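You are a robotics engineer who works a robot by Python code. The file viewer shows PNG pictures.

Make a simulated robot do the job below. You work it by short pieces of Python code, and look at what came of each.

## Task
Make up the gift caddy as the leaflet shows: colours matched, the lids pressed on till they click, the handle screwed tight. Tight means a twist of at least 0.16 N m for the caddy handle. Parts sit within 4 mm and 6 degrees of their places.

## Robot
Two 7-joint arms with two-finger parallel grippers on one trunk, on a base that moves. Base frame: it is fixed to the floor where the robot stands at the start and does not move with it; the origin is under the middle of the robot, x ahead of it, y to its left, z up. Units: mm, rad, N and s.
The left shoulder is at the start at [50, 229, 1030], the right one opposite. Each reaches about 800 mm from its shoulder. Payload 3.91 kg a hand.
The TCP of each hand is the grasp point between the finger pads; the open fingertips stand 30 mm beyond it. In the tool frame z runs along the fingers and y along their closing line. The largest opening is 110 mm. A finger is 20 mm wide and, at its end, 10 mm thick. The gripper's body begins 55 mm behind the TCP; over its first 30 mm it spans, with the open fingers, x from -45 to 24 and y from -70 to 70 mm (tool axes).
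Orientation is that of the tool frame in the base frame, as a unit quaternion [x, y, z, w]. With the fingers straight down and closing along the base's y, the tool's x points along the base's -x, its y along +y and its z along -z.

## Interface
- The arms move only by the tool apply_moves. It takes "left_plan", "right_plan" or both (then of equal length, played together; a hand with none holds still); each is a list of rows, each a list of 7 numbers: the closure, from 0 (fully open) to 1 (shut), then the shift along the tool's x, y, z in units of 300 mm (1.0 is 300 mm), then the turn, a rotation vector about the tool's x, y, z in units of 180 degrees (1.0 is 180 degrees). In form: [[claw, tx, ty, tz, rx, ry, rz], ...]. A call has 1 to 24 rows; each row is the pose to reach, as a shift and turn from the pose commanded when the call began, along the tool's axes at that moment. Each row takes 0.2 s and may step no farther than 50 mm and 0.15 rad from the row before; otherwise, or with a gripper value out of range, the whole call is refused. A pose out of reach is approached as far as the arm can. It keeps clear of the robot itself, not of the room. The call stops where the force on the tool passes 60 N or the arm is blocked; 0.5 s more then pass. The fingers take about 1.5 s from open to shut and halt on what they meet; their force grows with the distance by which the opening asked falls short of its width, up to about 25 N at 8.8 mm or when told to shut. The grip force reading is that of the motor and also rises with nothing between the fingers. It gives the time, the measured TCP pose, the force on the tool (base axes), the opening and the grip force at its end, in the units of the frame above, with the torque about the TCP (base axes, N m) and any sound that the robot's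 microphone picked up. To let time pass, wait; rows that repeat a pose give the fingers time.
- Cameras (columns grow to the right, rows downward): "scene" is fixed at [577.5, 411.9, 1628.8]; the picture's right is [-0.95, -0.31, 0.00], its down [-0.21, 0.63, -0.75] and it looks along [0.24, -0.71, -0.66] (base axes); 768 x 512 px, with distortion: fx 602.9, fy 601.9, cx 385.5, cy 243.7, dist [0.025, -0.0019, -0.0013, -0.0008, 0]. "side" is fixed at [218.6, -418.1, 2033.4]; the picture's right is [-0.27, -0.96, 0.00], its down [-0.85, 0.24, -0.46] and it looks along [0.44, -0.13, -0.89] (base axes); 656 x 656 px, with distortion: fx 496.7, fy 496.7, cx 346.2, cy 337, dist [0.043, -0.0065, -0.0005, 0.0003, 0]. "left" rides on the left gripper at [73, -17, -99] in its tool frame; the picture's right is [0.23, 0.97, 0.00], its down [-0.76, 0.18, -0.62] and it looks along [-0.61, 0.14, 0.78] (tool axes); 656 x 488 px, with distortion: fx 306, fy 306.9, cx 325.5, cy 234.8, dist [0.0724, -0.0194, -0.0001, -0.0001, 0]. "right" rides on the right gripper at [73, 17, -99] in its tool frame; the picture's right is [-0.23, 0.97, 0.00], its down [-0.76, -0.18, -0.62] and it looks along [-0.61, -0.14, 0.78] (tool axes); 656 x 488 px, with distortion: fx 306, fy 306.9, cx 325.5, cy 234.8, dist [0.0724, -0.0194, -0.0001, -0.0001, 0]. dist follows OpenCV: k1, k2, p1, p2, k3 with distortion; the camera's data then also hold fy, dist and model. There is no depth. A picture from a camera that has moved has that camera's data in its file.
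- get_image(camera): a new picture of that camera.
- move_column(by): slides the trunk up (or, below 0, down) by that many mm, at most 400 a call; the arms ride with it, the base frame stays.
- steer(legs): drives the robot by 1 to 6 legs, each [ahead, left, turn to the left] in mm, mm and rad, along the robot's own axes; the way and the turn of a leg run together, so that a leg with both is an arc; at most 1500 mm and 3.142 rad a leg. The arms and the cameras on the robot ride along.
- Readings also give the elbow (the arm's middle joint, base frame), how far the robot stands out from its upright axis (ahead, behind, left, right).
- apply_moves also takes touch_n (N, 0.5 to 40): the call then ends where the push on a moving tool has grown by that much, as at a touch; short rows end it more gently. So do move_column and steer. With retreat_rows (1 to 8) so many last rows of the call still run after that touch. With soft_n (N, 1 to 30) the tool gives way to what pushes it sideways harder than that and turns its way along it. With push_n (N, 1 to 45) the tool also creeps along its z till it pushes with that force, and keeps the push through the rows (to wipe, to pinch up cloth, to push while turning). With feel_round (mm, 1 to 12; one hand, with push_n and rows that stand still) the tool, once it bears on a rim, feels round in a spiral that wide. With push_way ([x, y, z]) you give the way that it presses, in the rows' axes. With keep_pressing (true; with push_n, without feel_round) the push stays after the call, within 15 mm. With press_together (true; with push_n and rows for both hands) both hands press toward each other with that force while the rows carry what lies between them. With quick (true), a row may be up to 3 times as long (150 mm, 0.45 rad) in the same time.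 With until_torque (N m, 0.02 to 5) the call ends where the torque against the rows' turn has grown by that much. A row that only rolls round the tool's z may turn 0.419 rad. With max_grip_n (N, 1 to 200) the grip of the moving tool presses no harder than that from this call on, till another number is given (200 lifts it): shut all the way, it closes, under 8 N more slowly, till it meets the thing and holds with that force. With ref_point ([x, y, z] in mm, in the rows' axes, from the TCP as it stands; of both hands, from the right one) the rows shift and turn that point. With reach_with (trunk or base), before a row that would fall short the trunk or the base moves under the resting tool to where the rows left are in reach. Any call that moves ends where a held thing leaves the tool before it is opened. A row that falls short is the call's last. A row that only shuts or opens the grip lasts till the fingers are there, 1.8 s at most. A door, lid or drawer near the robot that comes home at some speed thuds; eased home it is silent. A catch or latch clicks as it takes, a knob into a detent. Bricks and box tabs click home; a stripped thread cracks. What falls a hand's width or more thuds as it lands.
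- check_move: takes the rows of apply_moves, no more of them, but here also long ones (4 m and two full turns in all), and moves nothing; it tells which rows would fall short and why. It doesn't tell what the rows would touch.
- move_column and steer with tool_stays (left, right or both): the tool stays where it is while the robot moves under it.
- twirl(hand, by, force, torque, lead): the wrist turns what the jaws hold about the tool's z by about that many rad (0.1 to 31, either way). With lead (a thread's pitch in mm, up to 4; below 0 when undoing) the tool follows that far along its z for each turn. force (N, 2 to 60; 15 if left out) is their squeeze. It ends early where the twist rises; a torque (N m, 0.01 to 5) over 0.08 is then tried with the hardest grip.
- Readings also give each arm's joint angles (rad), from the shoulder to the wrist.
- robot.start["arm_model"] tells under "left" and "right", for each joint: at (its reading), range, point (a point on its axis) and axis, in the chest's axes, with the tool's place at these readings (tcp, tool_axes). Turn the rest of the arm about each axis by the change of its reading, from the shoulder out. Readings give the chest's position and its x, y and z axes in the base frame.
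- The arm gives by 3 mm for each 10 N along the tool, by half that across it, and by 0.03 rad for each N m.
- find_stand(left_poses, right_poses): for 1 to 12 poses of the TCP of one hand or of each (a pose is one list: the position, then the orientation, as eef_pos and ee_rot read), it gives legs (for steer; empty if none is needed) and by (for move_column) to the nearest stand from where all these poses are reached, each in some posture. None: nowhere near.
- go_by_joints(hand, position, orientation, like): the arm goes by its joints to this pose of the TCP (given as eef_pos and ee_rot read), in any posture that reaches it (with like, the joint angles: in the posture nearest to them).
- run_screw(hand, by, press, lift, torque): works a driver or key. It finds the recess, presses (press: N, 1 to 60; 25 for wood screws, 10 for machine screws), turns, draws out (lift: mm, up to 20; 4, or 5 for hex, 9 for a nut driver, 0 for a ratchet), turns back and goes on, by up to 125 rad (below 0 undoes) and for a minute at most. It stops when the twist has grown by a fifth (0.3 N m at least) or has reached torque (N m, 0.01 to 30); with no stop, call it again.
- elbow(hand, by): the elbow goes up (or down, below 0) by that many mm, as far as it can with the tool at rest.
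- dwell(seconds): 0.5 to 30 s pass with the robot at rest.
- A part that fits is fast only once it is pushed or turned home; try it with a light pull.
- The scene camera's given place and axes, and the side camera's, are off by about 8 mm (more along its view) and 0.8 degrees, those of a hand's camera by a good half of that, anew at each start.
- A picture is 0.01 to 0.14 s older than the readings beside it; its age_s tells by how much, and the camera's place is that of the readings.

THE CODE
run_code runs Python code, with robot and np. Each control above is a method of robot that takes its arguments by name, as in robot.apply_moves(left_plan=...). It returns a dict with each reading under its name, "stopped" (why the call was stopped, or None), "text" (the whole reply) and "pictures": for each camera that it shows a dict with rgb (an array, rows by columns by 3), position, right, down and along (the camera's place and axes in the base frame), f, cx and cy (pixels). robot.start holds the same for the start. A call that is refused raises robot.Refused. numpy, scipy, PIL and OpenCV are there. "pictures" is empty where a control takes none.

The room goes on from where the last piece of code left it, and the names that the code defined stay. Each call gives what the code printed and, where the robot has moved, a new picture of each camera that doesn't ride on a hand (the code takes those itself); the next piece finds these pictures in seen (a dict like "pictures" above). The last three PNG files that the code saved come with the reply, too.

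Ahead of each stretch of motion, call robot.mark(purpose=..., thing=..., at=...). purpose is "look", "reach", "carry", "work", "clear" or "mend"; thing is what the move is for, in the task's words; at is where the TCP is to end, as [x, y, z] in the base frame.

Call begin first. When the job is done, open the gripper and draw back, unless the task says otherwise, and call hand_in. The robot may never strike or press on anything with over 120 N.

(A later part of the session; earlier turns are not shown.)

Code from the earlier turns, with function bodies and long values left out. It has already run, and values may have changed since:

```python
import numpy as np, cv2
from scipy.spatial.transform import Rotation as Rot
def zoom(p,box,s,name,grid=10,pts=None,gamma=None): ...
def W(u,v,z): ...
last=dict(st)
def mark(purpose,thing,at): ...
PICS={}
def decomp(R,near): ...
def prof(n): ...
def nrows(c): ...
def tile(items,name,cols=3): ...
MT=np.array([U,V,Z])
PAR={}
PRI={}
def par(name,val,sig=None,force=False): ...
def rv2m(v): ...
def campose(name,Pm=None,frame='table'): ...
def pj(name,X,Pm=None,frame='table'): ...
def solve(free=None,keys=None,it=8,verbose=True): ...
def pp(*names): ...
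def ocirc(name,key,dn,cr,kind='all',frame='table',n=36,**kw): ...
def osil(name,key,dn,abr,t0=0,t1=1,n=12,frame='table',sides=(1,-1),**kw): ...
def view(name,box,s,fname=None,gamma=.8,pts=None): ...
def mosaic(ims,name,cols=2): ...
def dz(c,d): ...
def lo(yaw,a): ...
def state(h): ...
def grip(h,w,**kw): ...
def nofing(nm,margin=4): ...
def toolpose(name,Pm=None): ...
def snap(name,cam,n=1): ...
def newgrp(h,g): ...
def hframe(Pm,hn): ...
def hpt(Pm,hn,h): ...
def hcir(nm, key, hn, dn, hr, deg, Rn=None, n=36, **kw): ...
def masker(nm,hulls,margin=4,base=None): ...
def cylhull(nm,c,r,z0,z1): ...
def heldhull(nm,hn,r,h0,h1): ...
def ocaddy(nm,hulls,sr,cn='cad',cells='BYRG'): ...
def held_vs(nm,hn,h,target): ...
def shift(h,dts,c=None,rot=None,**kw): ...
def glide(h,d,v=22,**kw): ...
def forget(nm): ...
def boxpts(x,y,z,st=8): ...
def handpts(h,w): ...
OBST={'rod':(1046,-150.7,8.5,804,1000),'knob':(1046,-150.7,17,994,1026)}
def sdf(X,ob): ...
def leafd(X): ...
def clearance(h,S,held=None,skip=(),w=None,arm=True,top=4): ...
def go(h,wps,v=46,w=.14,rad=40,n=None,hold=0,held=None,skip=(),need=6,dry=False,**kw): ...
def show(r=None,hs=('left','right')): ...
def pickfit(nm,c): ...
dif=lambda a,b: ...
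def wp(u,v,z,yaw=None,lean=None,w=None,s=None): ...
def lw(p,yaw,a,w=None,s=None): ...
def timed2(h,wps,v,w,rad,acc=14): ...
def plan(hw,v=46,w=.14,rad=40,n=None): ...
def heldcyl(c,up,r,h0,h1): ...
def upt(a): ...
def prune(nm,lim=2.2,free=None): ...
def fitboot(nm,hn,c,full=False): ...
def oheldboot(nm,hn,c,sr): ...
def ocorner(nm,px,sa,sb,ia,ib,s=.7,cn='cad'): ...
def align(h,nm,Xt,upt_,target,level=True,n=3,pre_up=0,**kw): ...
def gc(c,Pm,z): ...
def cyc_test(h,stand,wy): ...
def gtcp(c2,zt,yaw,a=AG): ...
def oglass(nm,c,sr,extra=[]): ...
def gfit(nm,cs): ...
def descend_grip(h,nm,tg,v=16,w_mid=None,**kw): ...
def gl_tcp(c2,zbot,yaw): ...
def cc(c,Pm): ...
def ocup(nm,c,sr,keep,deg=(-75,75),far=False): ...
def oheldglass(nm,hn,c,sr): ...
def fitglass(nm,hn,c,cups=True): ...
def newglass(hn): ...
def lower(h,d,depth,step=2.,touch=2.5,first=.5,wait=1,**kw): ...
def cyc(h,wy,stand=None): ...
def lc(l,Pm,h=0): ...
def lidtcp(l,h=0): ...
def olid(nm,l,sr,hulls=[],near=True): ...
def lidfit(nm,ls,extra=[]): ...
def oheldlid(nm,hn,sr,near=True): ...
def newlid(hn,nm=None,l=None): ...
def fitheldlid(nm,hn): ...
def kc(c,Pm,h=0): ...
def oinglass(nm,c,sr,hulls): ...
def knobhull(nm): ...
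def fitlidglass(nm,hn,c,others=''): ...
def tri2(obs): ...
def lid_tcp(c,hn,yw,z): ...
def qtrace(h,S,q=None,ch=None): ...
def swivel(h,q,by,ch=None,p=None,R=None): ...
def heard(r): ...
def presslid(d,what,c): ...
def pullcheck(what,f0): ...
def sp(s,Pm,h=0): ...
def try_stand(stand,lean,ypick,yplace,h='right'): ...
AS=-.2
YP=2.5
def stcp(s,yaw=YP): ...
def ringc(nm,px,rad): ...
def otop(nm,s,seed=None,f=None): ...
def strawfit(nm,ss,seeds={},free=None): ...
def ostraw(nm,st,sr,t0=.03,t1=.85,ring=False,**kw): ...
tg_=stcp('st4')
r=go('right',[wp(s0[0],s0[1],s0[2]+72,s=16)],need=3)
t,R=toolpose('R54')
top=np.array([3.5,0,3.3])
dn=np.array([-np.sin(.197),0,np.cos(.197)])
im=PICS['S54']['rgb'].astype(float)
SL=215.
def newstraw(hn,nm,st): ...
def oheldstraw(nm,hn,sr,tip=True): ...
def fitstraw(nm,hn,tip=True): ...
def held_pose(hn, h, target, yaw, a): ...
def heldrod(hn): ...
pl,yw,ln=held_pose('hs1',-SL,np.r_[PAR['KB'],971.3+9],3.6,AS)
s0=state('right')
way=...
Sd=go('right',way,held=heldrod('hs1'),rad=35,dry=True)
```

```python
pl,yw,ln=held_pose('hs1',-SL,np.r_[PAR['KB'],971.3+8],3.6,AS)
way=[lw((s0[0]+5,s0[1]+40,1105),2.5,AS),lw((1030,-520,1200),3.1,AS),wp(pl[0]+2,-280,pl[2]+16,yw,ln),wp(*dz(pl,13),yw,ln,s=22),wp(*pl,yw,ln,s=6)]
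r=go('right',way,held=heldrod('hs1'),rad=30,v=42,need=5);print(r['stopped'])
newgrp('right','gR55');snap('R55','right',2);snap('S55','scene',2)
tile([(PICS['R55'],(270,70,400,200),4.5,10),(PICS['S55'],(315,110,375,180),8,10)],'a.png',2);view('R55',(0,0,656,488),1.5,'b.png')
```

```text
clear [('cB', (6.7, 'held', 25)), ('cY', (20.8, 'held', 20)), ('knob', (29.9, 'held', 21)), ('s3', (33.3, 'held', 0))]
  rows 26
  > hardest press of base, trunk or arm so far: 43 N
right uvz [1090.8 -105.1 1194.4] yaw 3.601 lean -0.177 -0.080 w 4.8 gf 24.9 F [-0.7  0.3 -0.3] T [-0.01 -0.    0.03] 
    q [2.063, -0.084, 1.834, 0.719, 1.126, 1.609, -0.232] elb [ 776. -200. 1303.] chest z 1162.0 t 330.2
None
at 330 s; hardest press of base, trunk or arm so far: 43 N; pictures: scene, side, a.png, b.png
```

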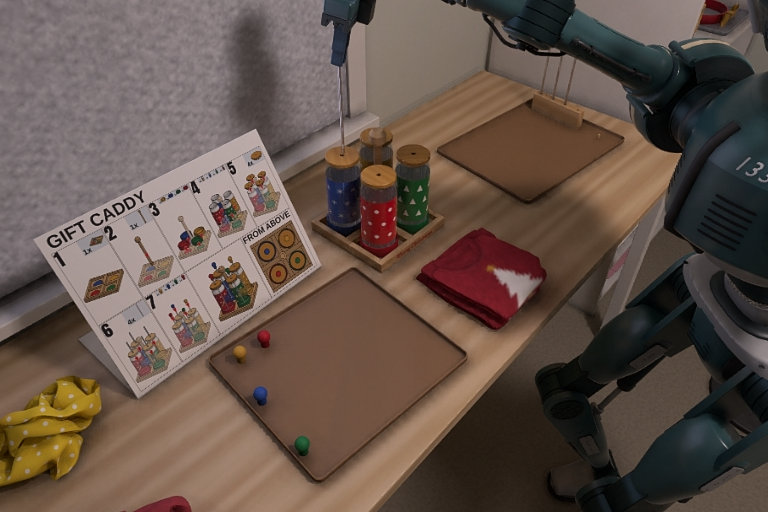

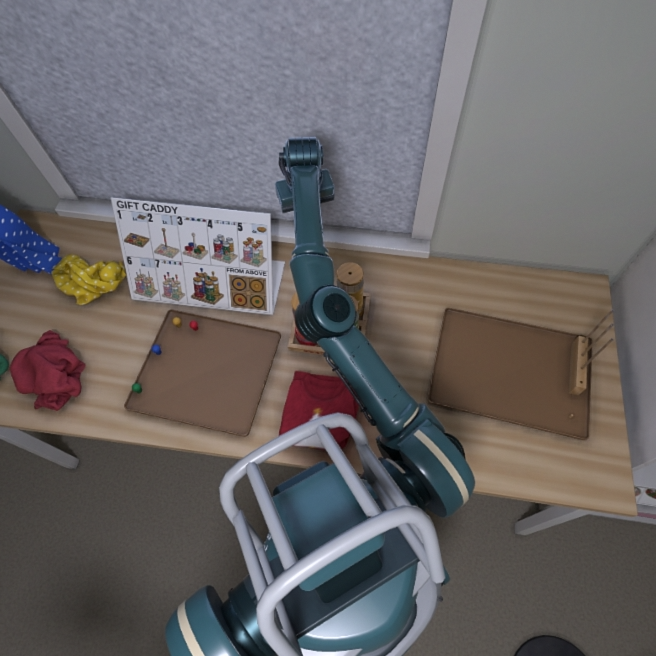

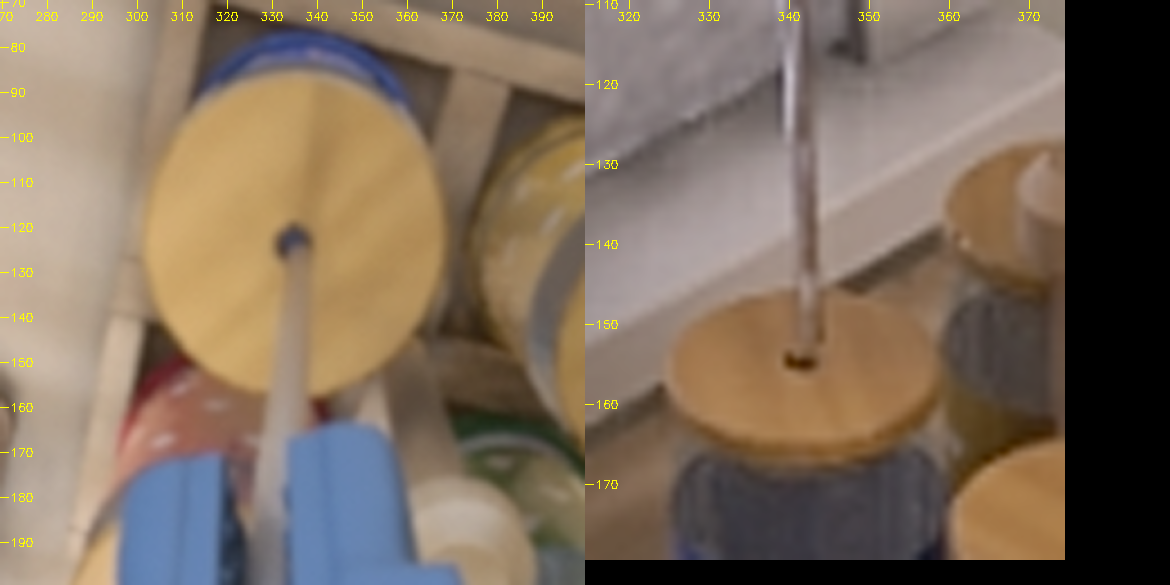

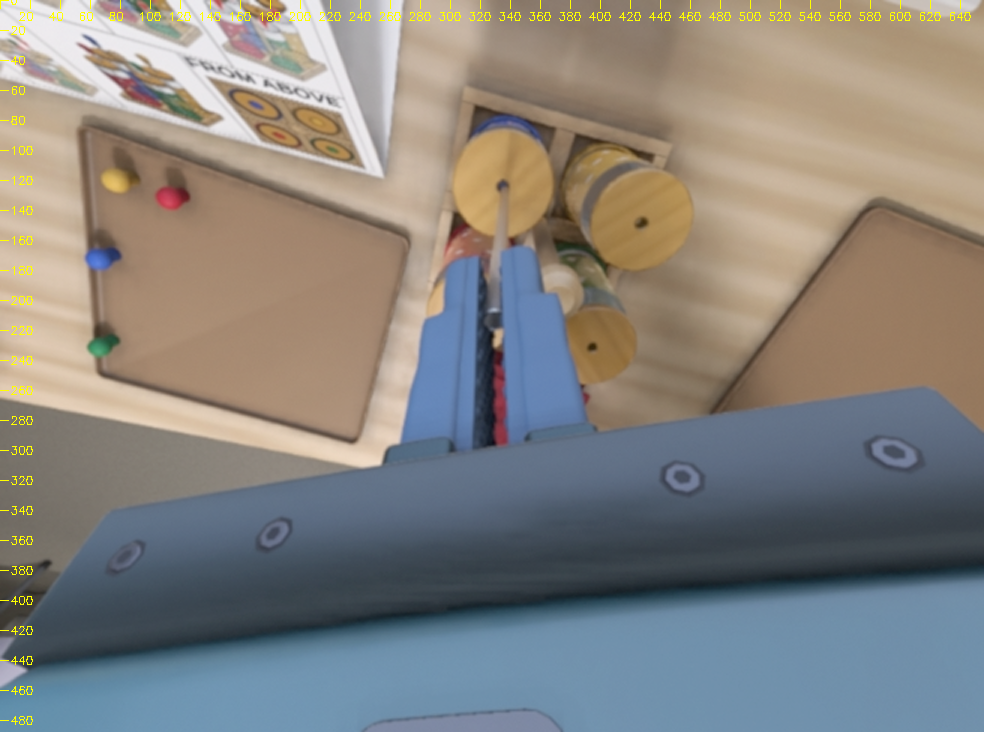

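```python
for c in 'BYRG': par('L'+c,PAR['K'+c],1.0,True)
def Lc(c,Pm,h=0): return np.r_[Pm['L'+c],Pm['lz'][0]+h]
def oplaced(nm,c,sr,hulls=[],hole=True):
    kp=masker(nm,hulls,2.5,nofing(nm));d=['L'+c,'lz'];o=campose(nm)[0];dist=np.linalg.norm(o[:2]-PAR['L'+c]);rr=PAR['lq'][1]
    el=np.arctan2(o[2]-PAR['lz'][0],dist+rr);hf=(-1.5,rr) if el>.785 else (0,rr-1.5)
    a0=np.degrees(np.arccos(min(1,rr/dist)))
    ocirc(nm,'L'+c+'f',d,lambda Pm:(Lc(c,Pm,hf[0]),hf[1]),(a0+8,352-a0),search=sr,minc=2.5,keep=kp,chan=(1,.6,-1.6),n=48)
    if a0>25: ocirc(nm,'L'+c+'b',d,lambda Pm:(Lc(c,Pm,-7.7),rr),(-a0+10,a0-10),search=sr,minc=2.5,keep=kp,chan=(1,.6,-1.6),n=48,s=.5)
    if hole and kp(pj(nm,Lc(c,PAR))[None])[0]:
        ocirc(nm,'L'+c+'h',d,lambda Pm:(Lc(c,Pm,-1.),3.85),'all',search=min(sr,1.5),minc=3,keep=kp,n=14,s=.6,chan=(1,1,1),bias=.6)
def strawhull(nm,hn): return heldhull(nm,hn,3.2,0,-SL)
def placedhulls(nm): return [cylhull(nm,PAR['L'+k],4,971,1022) for k in STRAWED]
STRAWED=[]
def fitstrawlid(nm,hn,c,others,refit=True):
    if refit: fitstraw(nm,hn)
    fr=['pose_'+nm,PICS[nm]['grp'],'lz']+['L'+k for k in c+others]
    for it,sr in enumerate((4,2.5,1.5)):
        hl=[strawhull(nm,hn)]+knobhull(nm)[:1]+placedhulls(nm)
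        for k in c+others: oplaced(nm,k,sr,hl,hole=k!=c and it>0)
        solve(free=fr,verbose=it==2)
    print(prune(nm,2.5,fr));pp(*fr[1:])
    d,up=held_vs(nm,hn,-SL,Lc(c,PAR));print('tip - hole',d.round(2),'up',up.round(4));return d,up
d,up=fitstrawlid('R55','hs1','B','YG')
t,R=toolpose('R55');pts=pj('S55',[t+R@hpt(PAR,'hs1',-h) for h in(SL,190,150,100)]+[Lc('B',PAR)])
mosaic([view('R55',(295,78,470,260),3.6),view('R55',(320,108,352,150),14),zoom(PICS['S55'],(330,110,355,165),11,None,pts=pts)],'a.png',3)
```

```text
rms 0.95 worst [(('R54', 'ht'), np.float64(1.7)), (('R54', 'hs+'), np.float64(1.0)), (('R54', 'hs-'), np.float64(0.8)), (('R55', 'hs+'), np.float64(0.7)), (('R55', 'ht'), np.float64(0.6)), (('R55', 'hs-'), np.float64(0.4))]
hs1 [   3.56   -0.05    3.42    1.73 -195.72] +- [0.48 0.13 0.69 0.79 2.31]
tip [-38.25  -0.42 214.32] [335.98 127.38]
rms 0.63 worst [(('R55', 'LBb'), np.float64(0.9)), (('R55', 'LYf'), np.float64(0.8)), (('R55', 'LYb'), np.float64(0.7)), (('R55', 'LYh'), np.float64(0.6)), (('R55', 'LBf'), np.float64(0.6)), (('R55', 'LGh'), np.float64(0.5))]
[]
gR55 [-0.35  0.28  0.72] +- [0.76 0.76 0.97]
lz [970.98] +- [0.86]
LB [1096.04 -101.46] +- [0.56 0.56]
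LY [1095.25 -201.13] +- [0.55 0.56]
LG [ 995.38 -201.25] +- [0.57 0.57]
tip - hole [-1.9  -1.86  6.65] up [-0.0011  0.0039  1.    ]
at 330 s; hardest press of base, trunk or arm so far: 43 N; pictures: a.png
```

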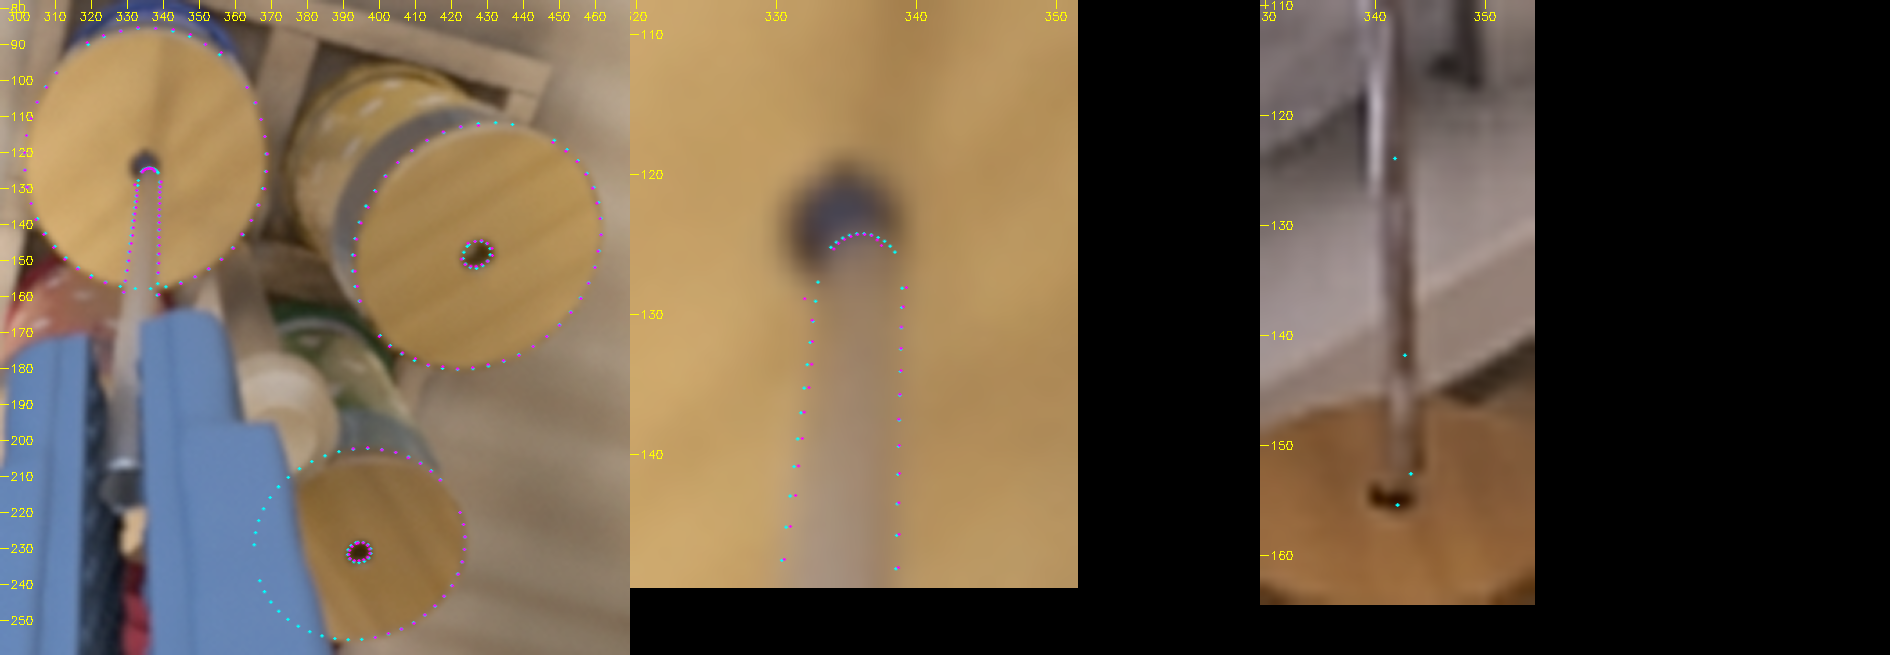

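```python
mark('work','first straw',W(1093,-103,1025))
r=shift('right',[(-d[0]*k,-d[1]*k,-z) for k,z in ((1,1.5),(1,3),(1,3.5))])
snap('R56','right',2);d,up=fitstrawlid('R56','hs1','B','YG',refit=False)
mosaic([view('R56',(320,108,352,150),14)],'a.png',1)
```

```text
> hardest press of base, trunk or arm so far: 43 N
right uvz [1091.2 -102.4 1191.2] yaw 3.601 lean -0.180 -0.083 w 4.8 gf 24.8 F [-0.9 -0.6 -0.8] T [-0.01  0.01  0.02] 
    q [2.056, -0.082, 1.836, 0.71, 1.129, 1.604, -0.229] elb [ 778. -201. 1302.] chest z 1162.0 t 331.0
rms 0.68 worst [(('R56', 'LYb'), np.float64(1.1)), (('R56', 'LBb'), np.float64(1.0)), (('R55', 'LBb'), np.float64(1.0)), (('R56', 'LYf'), np.float64(0.8)), (('R55', 'LYf'), np.float64(0.7)), (('R55', 'LYb'), np.float64(0.7))]
[]
gR55 [-0.3   0.34  0.9 ] +- [0.55 0.55 0.87]
lz [970.9] +- [0.84]
LB [1096.04 -101.37] +- [0.54 0.55]
LY [1095.26 -201.18] +- [0.54 0.54]
LG [ 995.36 -201.31] +- [0.55 0.55]
tip - hole [-0.09 -0.12  3.87] up [-0.0041  0.0018  1.    ]
at 331 s; hardest press of base, trunk or arm so far: 43 N; pictures: scene, side, a.png
```

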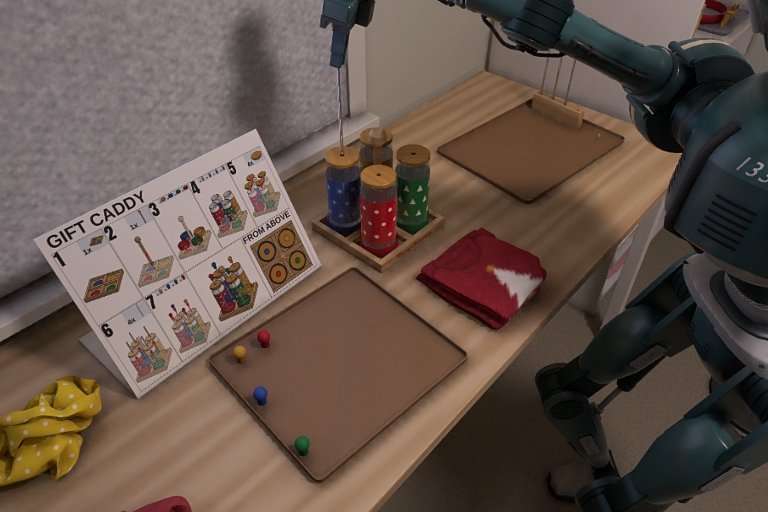

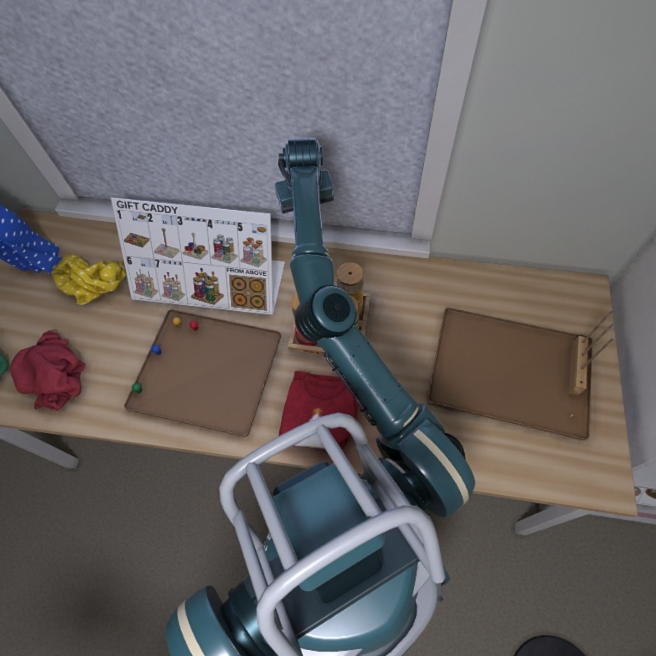

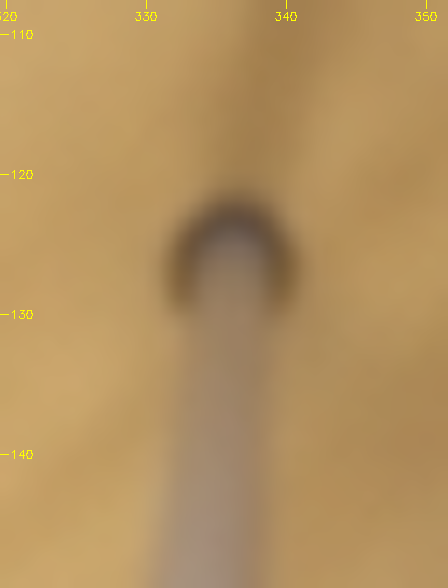

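```python
zs=[2,4,6,8,11,15,20,25,30,35,40,45,50]
r=shift('right',[(0,0,-z) for z in zs],touch_n=3);print(r['stopped'],heard(r))
snap('R57','right',2)
def insfit(nm,hn,c,others):
    # where the straw's line passes the lid's resting place, and how far the lid has been pushed
    par('Lx',PAR['L'+c],3,True);L0=PAR['L'+c].copy();fr=['pose_'+nm,PICS[nm]['grp']]
    for it,sr in enumerate((4,2.5,1.5)):
        hl=[strawhull(nm,hn)]+knobhull(nm)[:1]+placedhulls(nm)
        for k in others: oplaced(nm,k,sr,hl,hole=it>0)
        oplaced(nm,'x',sr,hl,hole=False);solve(free=fr+['Lx'],verbose=it==2)
    t,R=toolpose(nm);top=t+R@hpt(PAR,hn,0);up=R@hframe(PAR,hn)[3];X=top-up*(top[2]-PAR['lz'][0])/up[2]
    print('lid moved',(PAR['Lx']-L0).round(2),'line-lid rest',(X[:2]-L0).round(2),'top-lid',(top-np.r_[L0,PAR['lz']]).round(2),'up',up.round(4));forget(nm)
    return top-np.r_[L0,PAR['lz']],X[:2]-L0
dt,dl=insfit('R57','hs1','B','YG');view('R57',(270,70,420,220),5,'a.png');
```

```text
> hardest press of base, trunk or arm so far: 43 N
right uvz [1091.8 -101.6 1142.7] yaw 3.603 lean -0.180 -0.084 w 4.8 gf 24.6 F [-0.3  0.2  0.4] T [-0.04  0.02  0.01] 
    q [2.021, -0.141, 1.902, 0.869, 1.117, 1.478, -0.29] elb [ 767. -185. 1290.] chest z 1160.5 t 334.1
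None []
rms 0.71 worst [(('R56', 'LYb'), np.float64(1.1)), (('R57', 'Lxb'), np.float64(1.1)), (('R56', 'LBb'), np.float64(1.0)), (('R55', 'LBb'), np.float64(1.0)), (('R57', 'LYb'), np.float64(0.9)), (('R56', 'LYf'), np.float64(0.8))]
lid moved [0.36 0.58] line-lid rest [0.1  1.27] top-lid [ -0.72   1.83 170.16] up [-0.0048  0.0033  1.    ]
at 334 s; hardest press of base, trunk or arm so far: 43 N; pictures: scene, side, a.png
```

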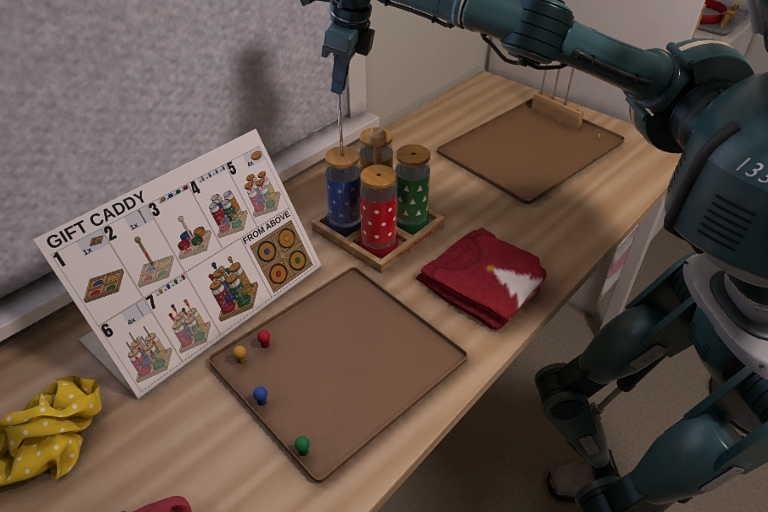

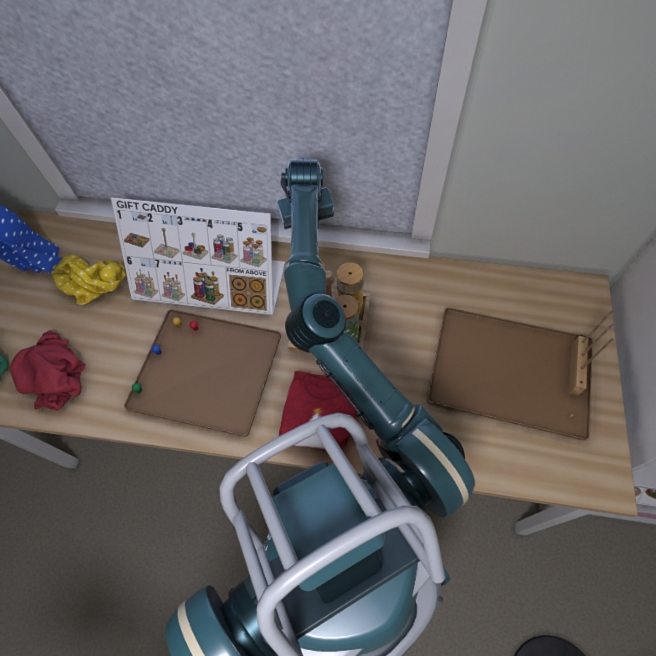

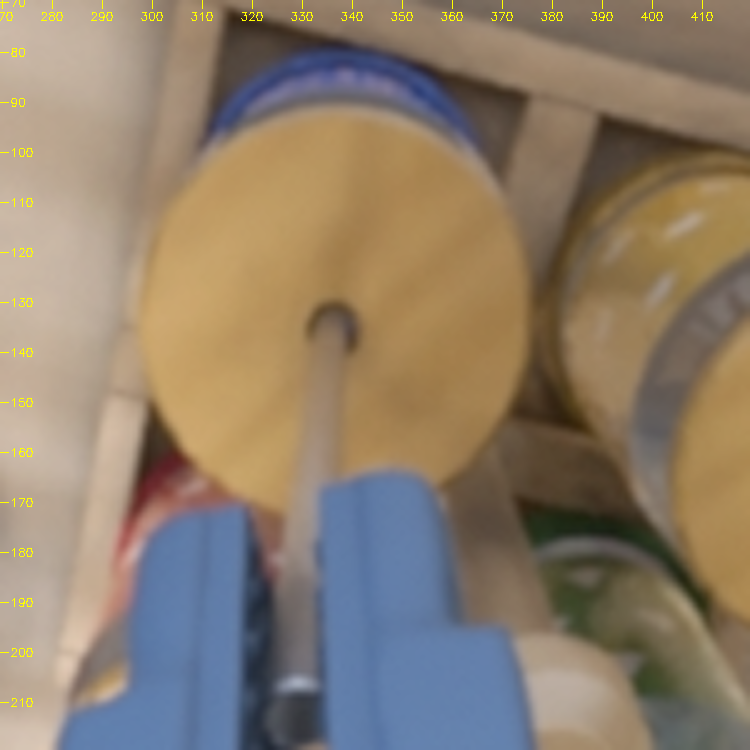

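```python
def feed(dt,stop=60,v=13):
    L_=dt[2]-stop;n=nrows(np.array([0,L_/v]));s=np.cumsum(prof(n));s/=s[-1]
    return shift('right',[(-dt[0]*min(1,.3+k),-dt[1]*min(1,.3+k),-L_*k) for k in s])
r=feed(dt);print(r['stopped'])
snap('R58','right',2);dt,dl=insfit('R58','hs1','B','YG')
r=lower('right',-dt[:2]*.7,dt[2]-34,step=2.5,touch=2.5,first=2);print(r['stopped'],heard(r))
snap('R59','right',2);dt,dl=insfit('R59','hs1','B','Y');view('R59',(0,0,656,488),1.5,'a.png');
```

```text
> hardest press of base, trunk or arm so far: 43 N
right uvz [1091.5 -103.8 1032.4] yaw 3.601 lean -0.180 -0.083 w 4.8 gf 25.1 F [-0.5  0.4 -0.3] T [-0.01 -0.03  0.03] 
    q [1.88, -0.204, 1.965, 1.059, 1.215, 1.264, -0.396] elb [ 761. -161. 1248.] chest z 1160.5 t 336.8
None
rms 0.73 worst [(('R56', 'LYb'), np.float64(1.1)), (('R58', 'Lxf'), np.float64(1.1)), (('R58', 'LYb'), np.float64(1.0)), (('R56', 'LBb'), np.float64(1.0)), (('R58', 'LYh'), np.float64(1.0)), (('R55', 'LBb'), np.float64(1.0))]
lid moved [0.48 0.1 ] line-lid rest [-0.41 -0.74] top-lid [-0.61 -0.65 58.85] up [-0.0035  0.0015  1.    ]
STOPPED: stopped in row 7 (right hand): the force on the tool changed by as much as was asked; the commanded pose now l
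  > hardest press of base, trunk or arm so far: 43 N
right uvz [1092.2 -102.9 1018.1] yaw 3.603 lean -0.180 -0.084 w 4.8 gf 24.7 F [-0.2 -0.1 -1. ] T [ 0.01 -0.02  0.01] 
    q [1.859, -0.204, 1.972, 1.059, 1.227, 1.241, -0.4] elb [ 761. -163. 1243.] chest z 1160.5 t 338.7
stopped in row 7 (right hand): the force on the tool changed by as much as was asked; the commanded pose now lies on the row's line, as far along as the tool got []
rms 0.79 worst [(('R59', 'Lxf'), np.float64(1.3)), (('R59', 'LYb'), np.float64(1.2)), (('R56', 'LYb'), np.float64(1.1)), (('R59', 'LYf'), np.float64(1.0)), (('R59', 'LYh'), np.float64(1.0)), (('R56', 'LBb'), np.float64(1.0))]
lid moved [ 0.41 -0.12] line-lid rest [ 0.23 -0.13] top-lid [ 0.02 -0.08 45.46] up [-0.0047  0.0012  1.    ]
at 339 s; hardest press of base, trunk or arm so far: 43 N; pictures: scene, side, a.png
```

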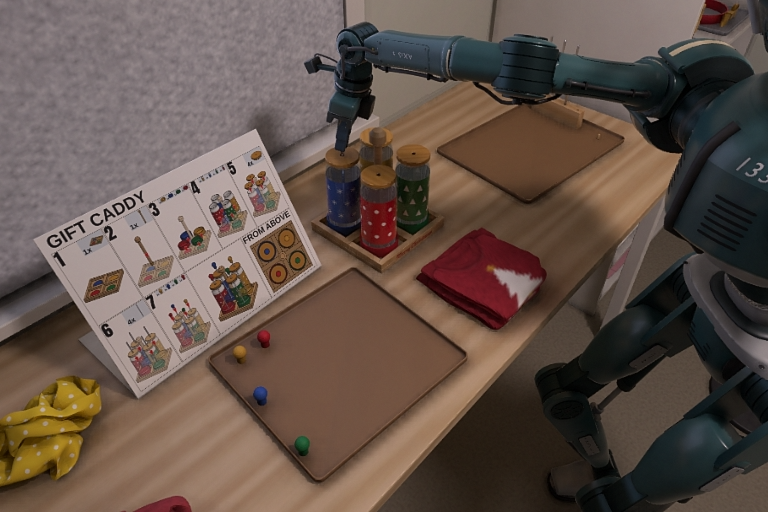

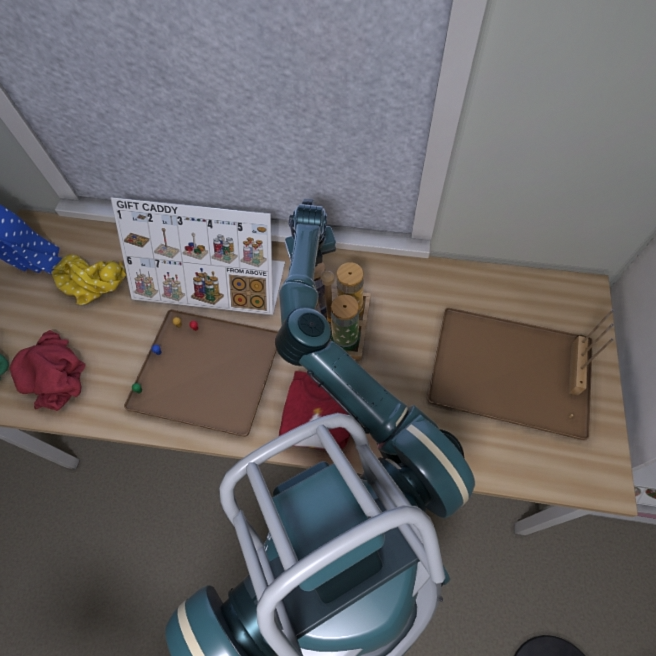

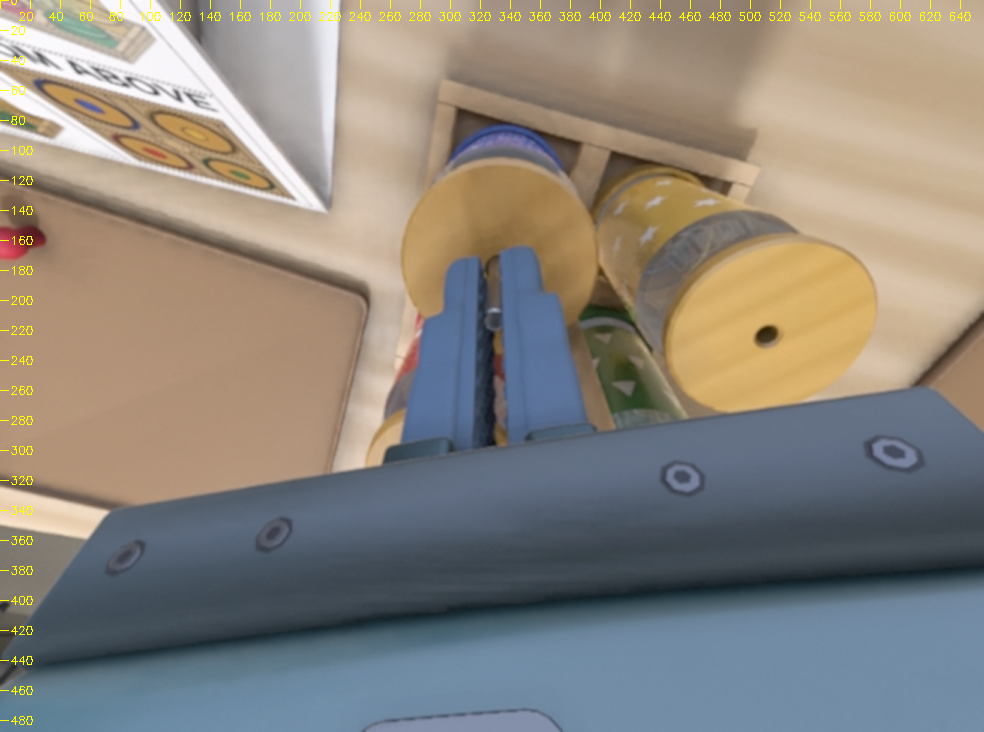

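```python
def release_straw(what,c,nxt,st):
    global tg_
    STRAWED.append(c);OBST['x'+c]=(*PAR['L'+c],4,971,1018)
    s0=state('right');mark('clear',what,W(s0[0],s0[1],1080))
    r=grip('right',26);s0=state('right')
    tg_=stcp(st)
    way=[wp(s0[0],s0[1],1082,s=20),lw((min(s0[0],1060),-330,1085),3.3,AS),lw((tg_[0],-680,1088),YP,AS),lw(dz(tg_,82)+[0,6,0],YP,AS,26),lw(dz(tg_,44),YP,AS,26,s=14)]
    Sd=go('right',way,rad=26,dry=True);qtrace('right',Sd['right'])
    mark('reach',nxt,W(*tg_))
    r=go('right',way,rad=26,need=4);assert not r['stopped']
release_straw('first straw','B','second straw','st3')
newgrp('right','gR60');snap('R60','right',2)
PAR['st1'][:]=[1053.9,-835.0,0,0];PRI['st1']=(PAR['st1'].copy(),np.array([1.,1,6,6]))
strawfit('R60',['st3','st2','st1'])
view('R60',(170,0,390,210),4.5,'a.png',pts=np.vstack([pj('R60',[sp('st%d'%i,PAR,-h) for h in(0,163)]) for i in(1,2,3)]));
snap('S60','scene',2);tile([(PICS['S60'],(315,110,445,260),6,10)],'b.png',1)
```

```text
> hardest press of base, trunk or arm so far: 43 N
right uvz [1092.3 -103.1 1018. ] yaw 3.601 lean -0.180 -0.083 w 26.1 gf 0.1 F [-0.4 -0.4 -0.9] T [0.01 0.04 0.01] 
    q [1.859, -0.204, 1.972, 1.059, 1.227, 1.241, -0.4] elb [ 761. -163. 1243.] chest z 1160.5 t 339.3
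  clear [('xB', (8.8, 'finger', 0)), ('cB', (18.9, 'tip', 0)), ('s3', (19.1, 'tip', 23)), ('knob', (26.9, 'tip', 5))]
  rows 24
  qmin [ 1.87 -0.23  1.2   1.02  1.09  1.17 -0.78] qmax [ 2.47  0.97  1.96  1.81  1.22  1.35 -0.31] elb [ 862. -517. 1289.]
  clear [('xB', (8.8, 'finger', 0)), ('cB', (18.9, 'tip', 0)), ('s3', (19.1, 'tip', 23)), ('knob', (26.9, 'tip', 5))]
  rows 24
  > hardest press of base, trunk or arm so far: 43 N
right uvz [ 971.3 -824.5 1047.3] yaw 2.502 lean -0.155 0.123 w 26.1 gf 0.2 F [0.2 0.4 0.4] T [-0.    0.03  0.01] 
    q [2.447, 0.97, 1.243, 1.216, 1.115, 1.199, -0.756] elb [ 864. -515. 1288.] chest z 1160.7 t 344.6
st3 pred [331.8 180.2] 5.6 found [335.4 179.8] 6.3
st2 pred [276.8 120.5] 6.4 found [279.8 119.7] 6.5
st1 pred [208.9  46.3] 7.7 found [212.1  45.8] 7.6
rms 0.78 worst [(('R60', 'st3c'), np.float64(1.3)), (('R30', 'st3s+'), np.float64(1.1)), (('R30', 'st2s+'), np.float64(1.0)), (('R52', 'st3s+'), np.float64(1.0)), (('R52', 'st2s+'), np.float64(0.9)), (('R60', 'st1s+'), np.float64(0.9))]
[]
gR60 [ 0.85  1.11 -0.18] +- [0.56 0.57 0.68]
st3 [ 974.59 -825.76    2.45    3.99] +- [0.05 0.05 0.81 1.04]
st2 [1014.12 -830.37    0.19   -0.84] +- [0.08 0.1  1.13 1.41]
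st1 [1053.78 -834.88   -0.04   -1.51] +- [0.12 0.17 1.54 1.76]
at 345 s; hardest press of base, trunk or arm so far: 43 N; pictures: scene, side, a.png, b.png
```

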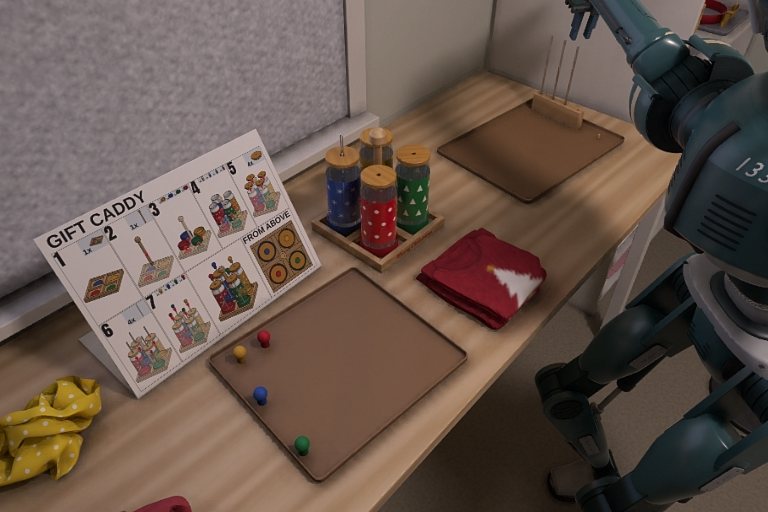

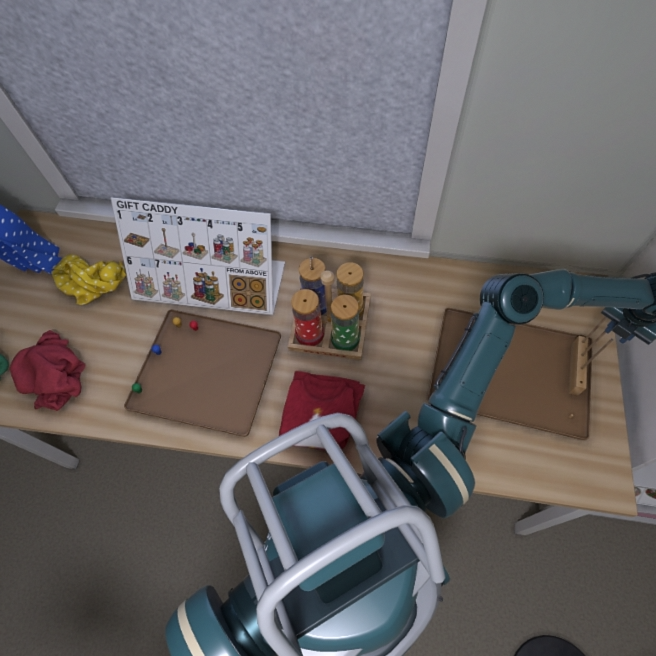

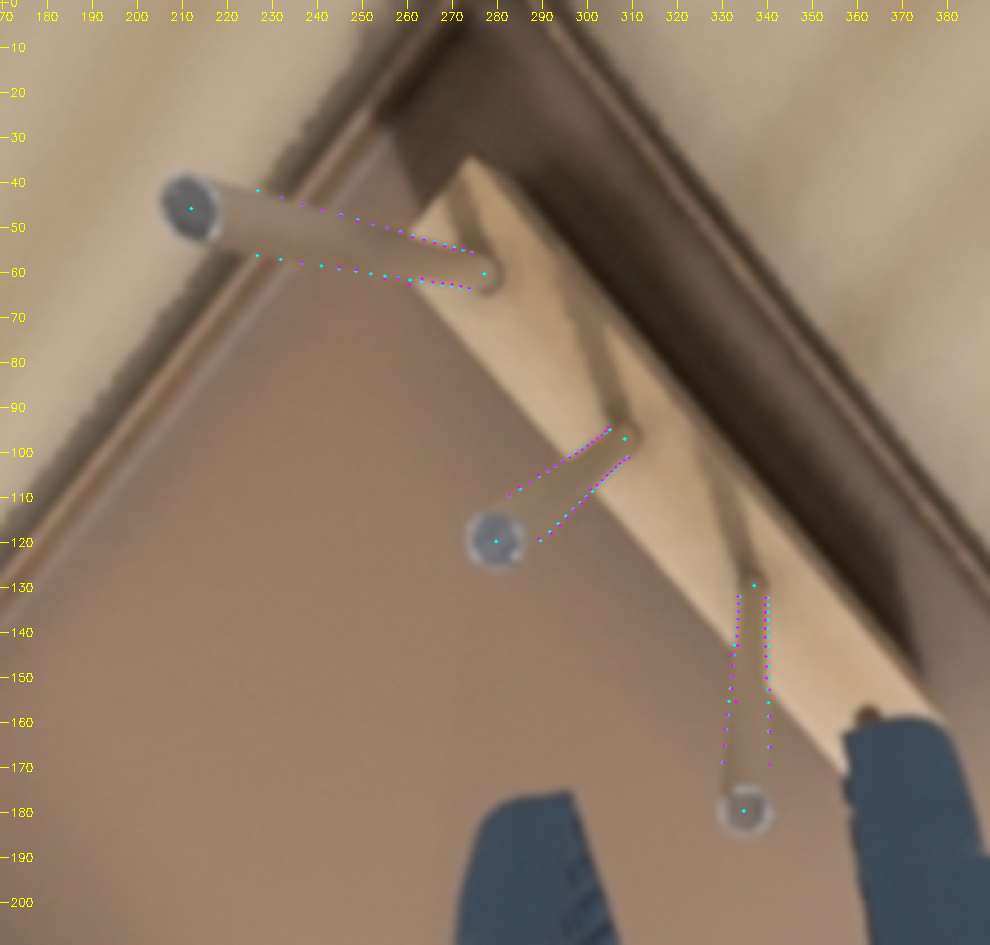

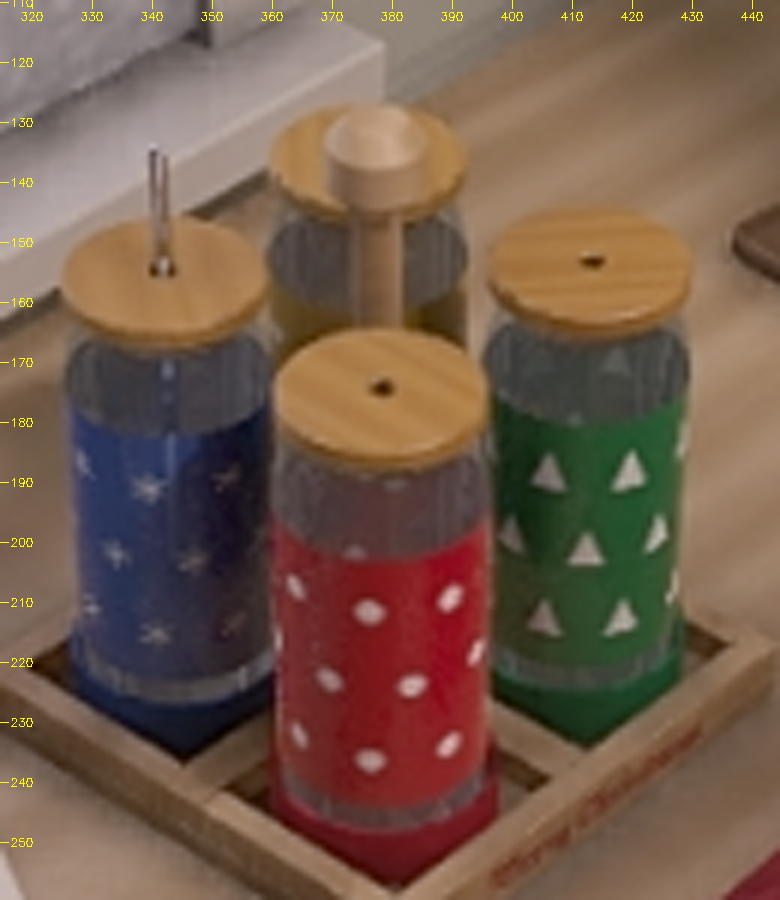

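```python
def take_straw(what,st,nm0,nm1,hn,c,yaw,mids,gap=10):
    tg=stcp(st);mark('reach',what,W(*tg))
    r=descend_grip('right',nm0,tg,v=12,w_mid=18);assert 3.5<last['right_width']<6.5
    snap(nm1,'right',1);newstraw(hn,nm1,st);PAR[hn][3]=1.;PRI[hn][0][3]=1.;print(PAR[hn]);del OBST['s'+st[-1]]
    pl,yw,ln=held_pose(hn,-SL,np.r_[PAR['L'+c],PAR['lz'][0]+gap],yaw,AS);s0=state('right')
    way=[wp(s0[0],s0[1],s0[2]+85,s=17)]+mids(s0,pl,yw,ln)+[wp(*dz(pl,13),yw,ln,s=22),wp(*pl,yw,ln,s=6)]
    Sd=go('right',way,held=heldrod(hn),rad=[14]+[30]*8 if False else 22,dry=True);qtrace('right',Sd['right'])
    return way,pl
way,pl=take_straw('second straw','st3','R60','R61','hs2','Y',3.5,lambda s0,pl,yw,ln:[lw((s0[0]+10,s0[1]+110,1135),2.6,AS),lw((1060,-420,pl[2]+12),3.2,AS)])
```

```text
> hardest press of base, trunk or arm so far: 43 N
right uvz [ 970.3 -823.2 1002.8] yaw 2.502 lean -0.155 0.123 w 4.8 gf 25.4 F [-0.1  0.1 -0.1] T [-0.   -0.02 -0.02] 
    q [2.416, 1.011, 1.346, 1.253, 1.127, 1.093, -0.787] elb [ 868. -522. 1274.] chest z 1160.7 t 346.3
[   3.73320073    0.            5.68956153    1.         -198.28630444]
  clear [('cY', (8.3, 'held', 27)), ('s2', (22.4, 'tip', 0)), ('knob', (50.8, 'held', 27)), ('rod', (59.3, 'held', 27))]
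  rows 28
  qmin [ 2.09 -0.12  1.17  1.04  1.04  1.12 -0.81] qmax [ 2.48  1.    1.67  1.58  1.19  1.63 -0.46] elb [ 765. -199. 1313.]
at 346 s; hardest press of base, trunk or arm so far: 43 N; pictures: scene, side
```

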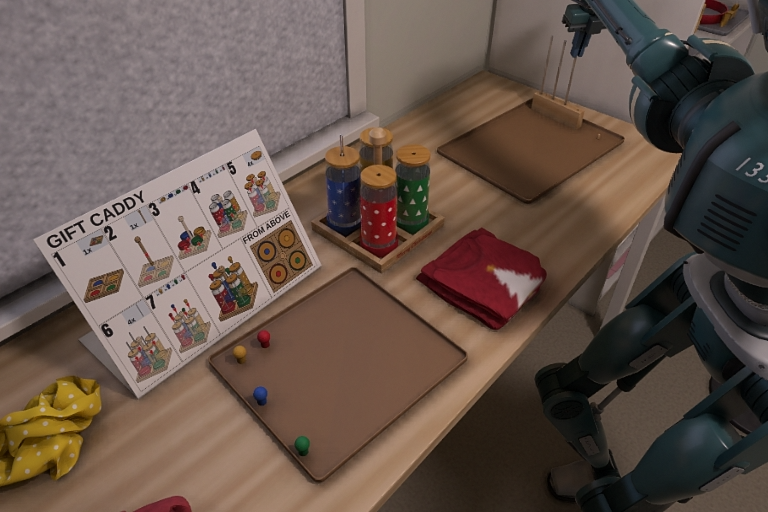

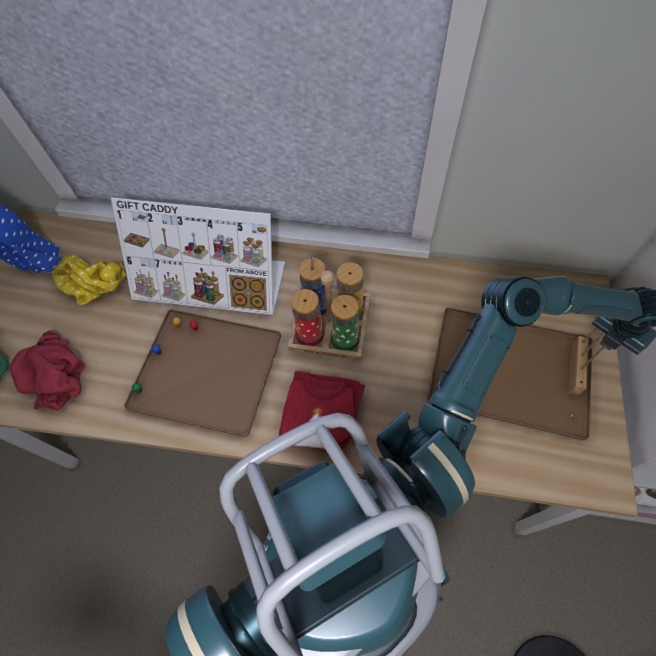

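```python
def carry_straw(what,way,pl,hn,nm,c,others):
    mark('carry',what,W(*pl))
    r=go('right',way,held=heldrod(hn),rad=22,v=42,need=5);assert not r['stopped']
    newgrp('right','g'+nm);snap(nm,'right',2);d,up=fitstrawlid(nm,hn,c,others)
    snap('S'+nm,'scene',2);t,R=toolpose(nm);pts=pj('S'+nm,[t+R@hpt(PAR,hn,-h) for h in(SL,190,150,100)]+[Lc(c,PAR)]);q=pts[-1]
    mosaic([view(nm,(280,78,400,200),4.8),view(nm,(320,108,352,150),14),zoom(PICS['S'+nm],(q[0]-14,q[1]-42,q[0]+14,q[1]+10),11,None,pts=pts)],'a.png',3)
    return d,up
d,up=carry_straw('second straw',way,pl,'hs2','R62','Y','BG')
```

```text
clear [('cY', (8.3, 'held', 28)), ('s2', (22.4, 'tip', 0)), ('knob', (50.8, 'held', 28)), ('rod', (59.3, 'held', 28))]
  rows 29
  > hardest press of base, trunk or arm so far: 43 N
right uvz [1091.  -202.2 1201.2] yaw 3.502 lean -0.183 -0.070 w 4.8 gf 25.6 F [-0.2 -0.4 -0.5] T [ 0.    0.   -0.03] 
    q [2.089, -0.119, 1.665, 1.054, 1.192, 1.62, -0.468] elb [ 767. -201. 1312.] chest z 1160.2 t 353.1
rms 1.05 worst [(('R62', 'hs-'), np.float64(1.1)), (('R62', 'ht'), np.float64(1.0)), (('R62', 'hs+'), np.float64(1.0))]
hs2 [   3.21    0.16    5.68   -2.35 -182.3 ] +- [0.54 0.14 0.69 0.91 2.6 ]
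tip [-35.77   0.66 217.11] [336.45 123.7 ]
rms 0.7 worst [(('R56', 'LYb'), np.float64(1.1)), (('R62', 'LYf'), np.float64(1.1)), (('R56', 'LBb'), np.float64(1.0)), (('R55', 'LBb'), np.float64(1.0)), (('R56', 'LYf'), np.float64(0.8)), (('R55', 'LYf'), np.float64(0.7))]
[]
gR62 [ 1.31 -1.55  1.92] +- [0.61 0.61 0.66]
lz [970.64] +- [0.3]
LY [1095.21 -201.29] +- [0.08 0.12]
LB [1096.02 -101.37] +- [0.08 0.07]
LG [ 995.27 -201.42] +- [0.16 0.16]
tip - hole [ 3.98 -0.22 12.05] up [-0.0139 -0.0027  0.9999]
at 353 s; hardest press of base, trunk or arm so far: 43 N; pictures: scene, side, a.png
```

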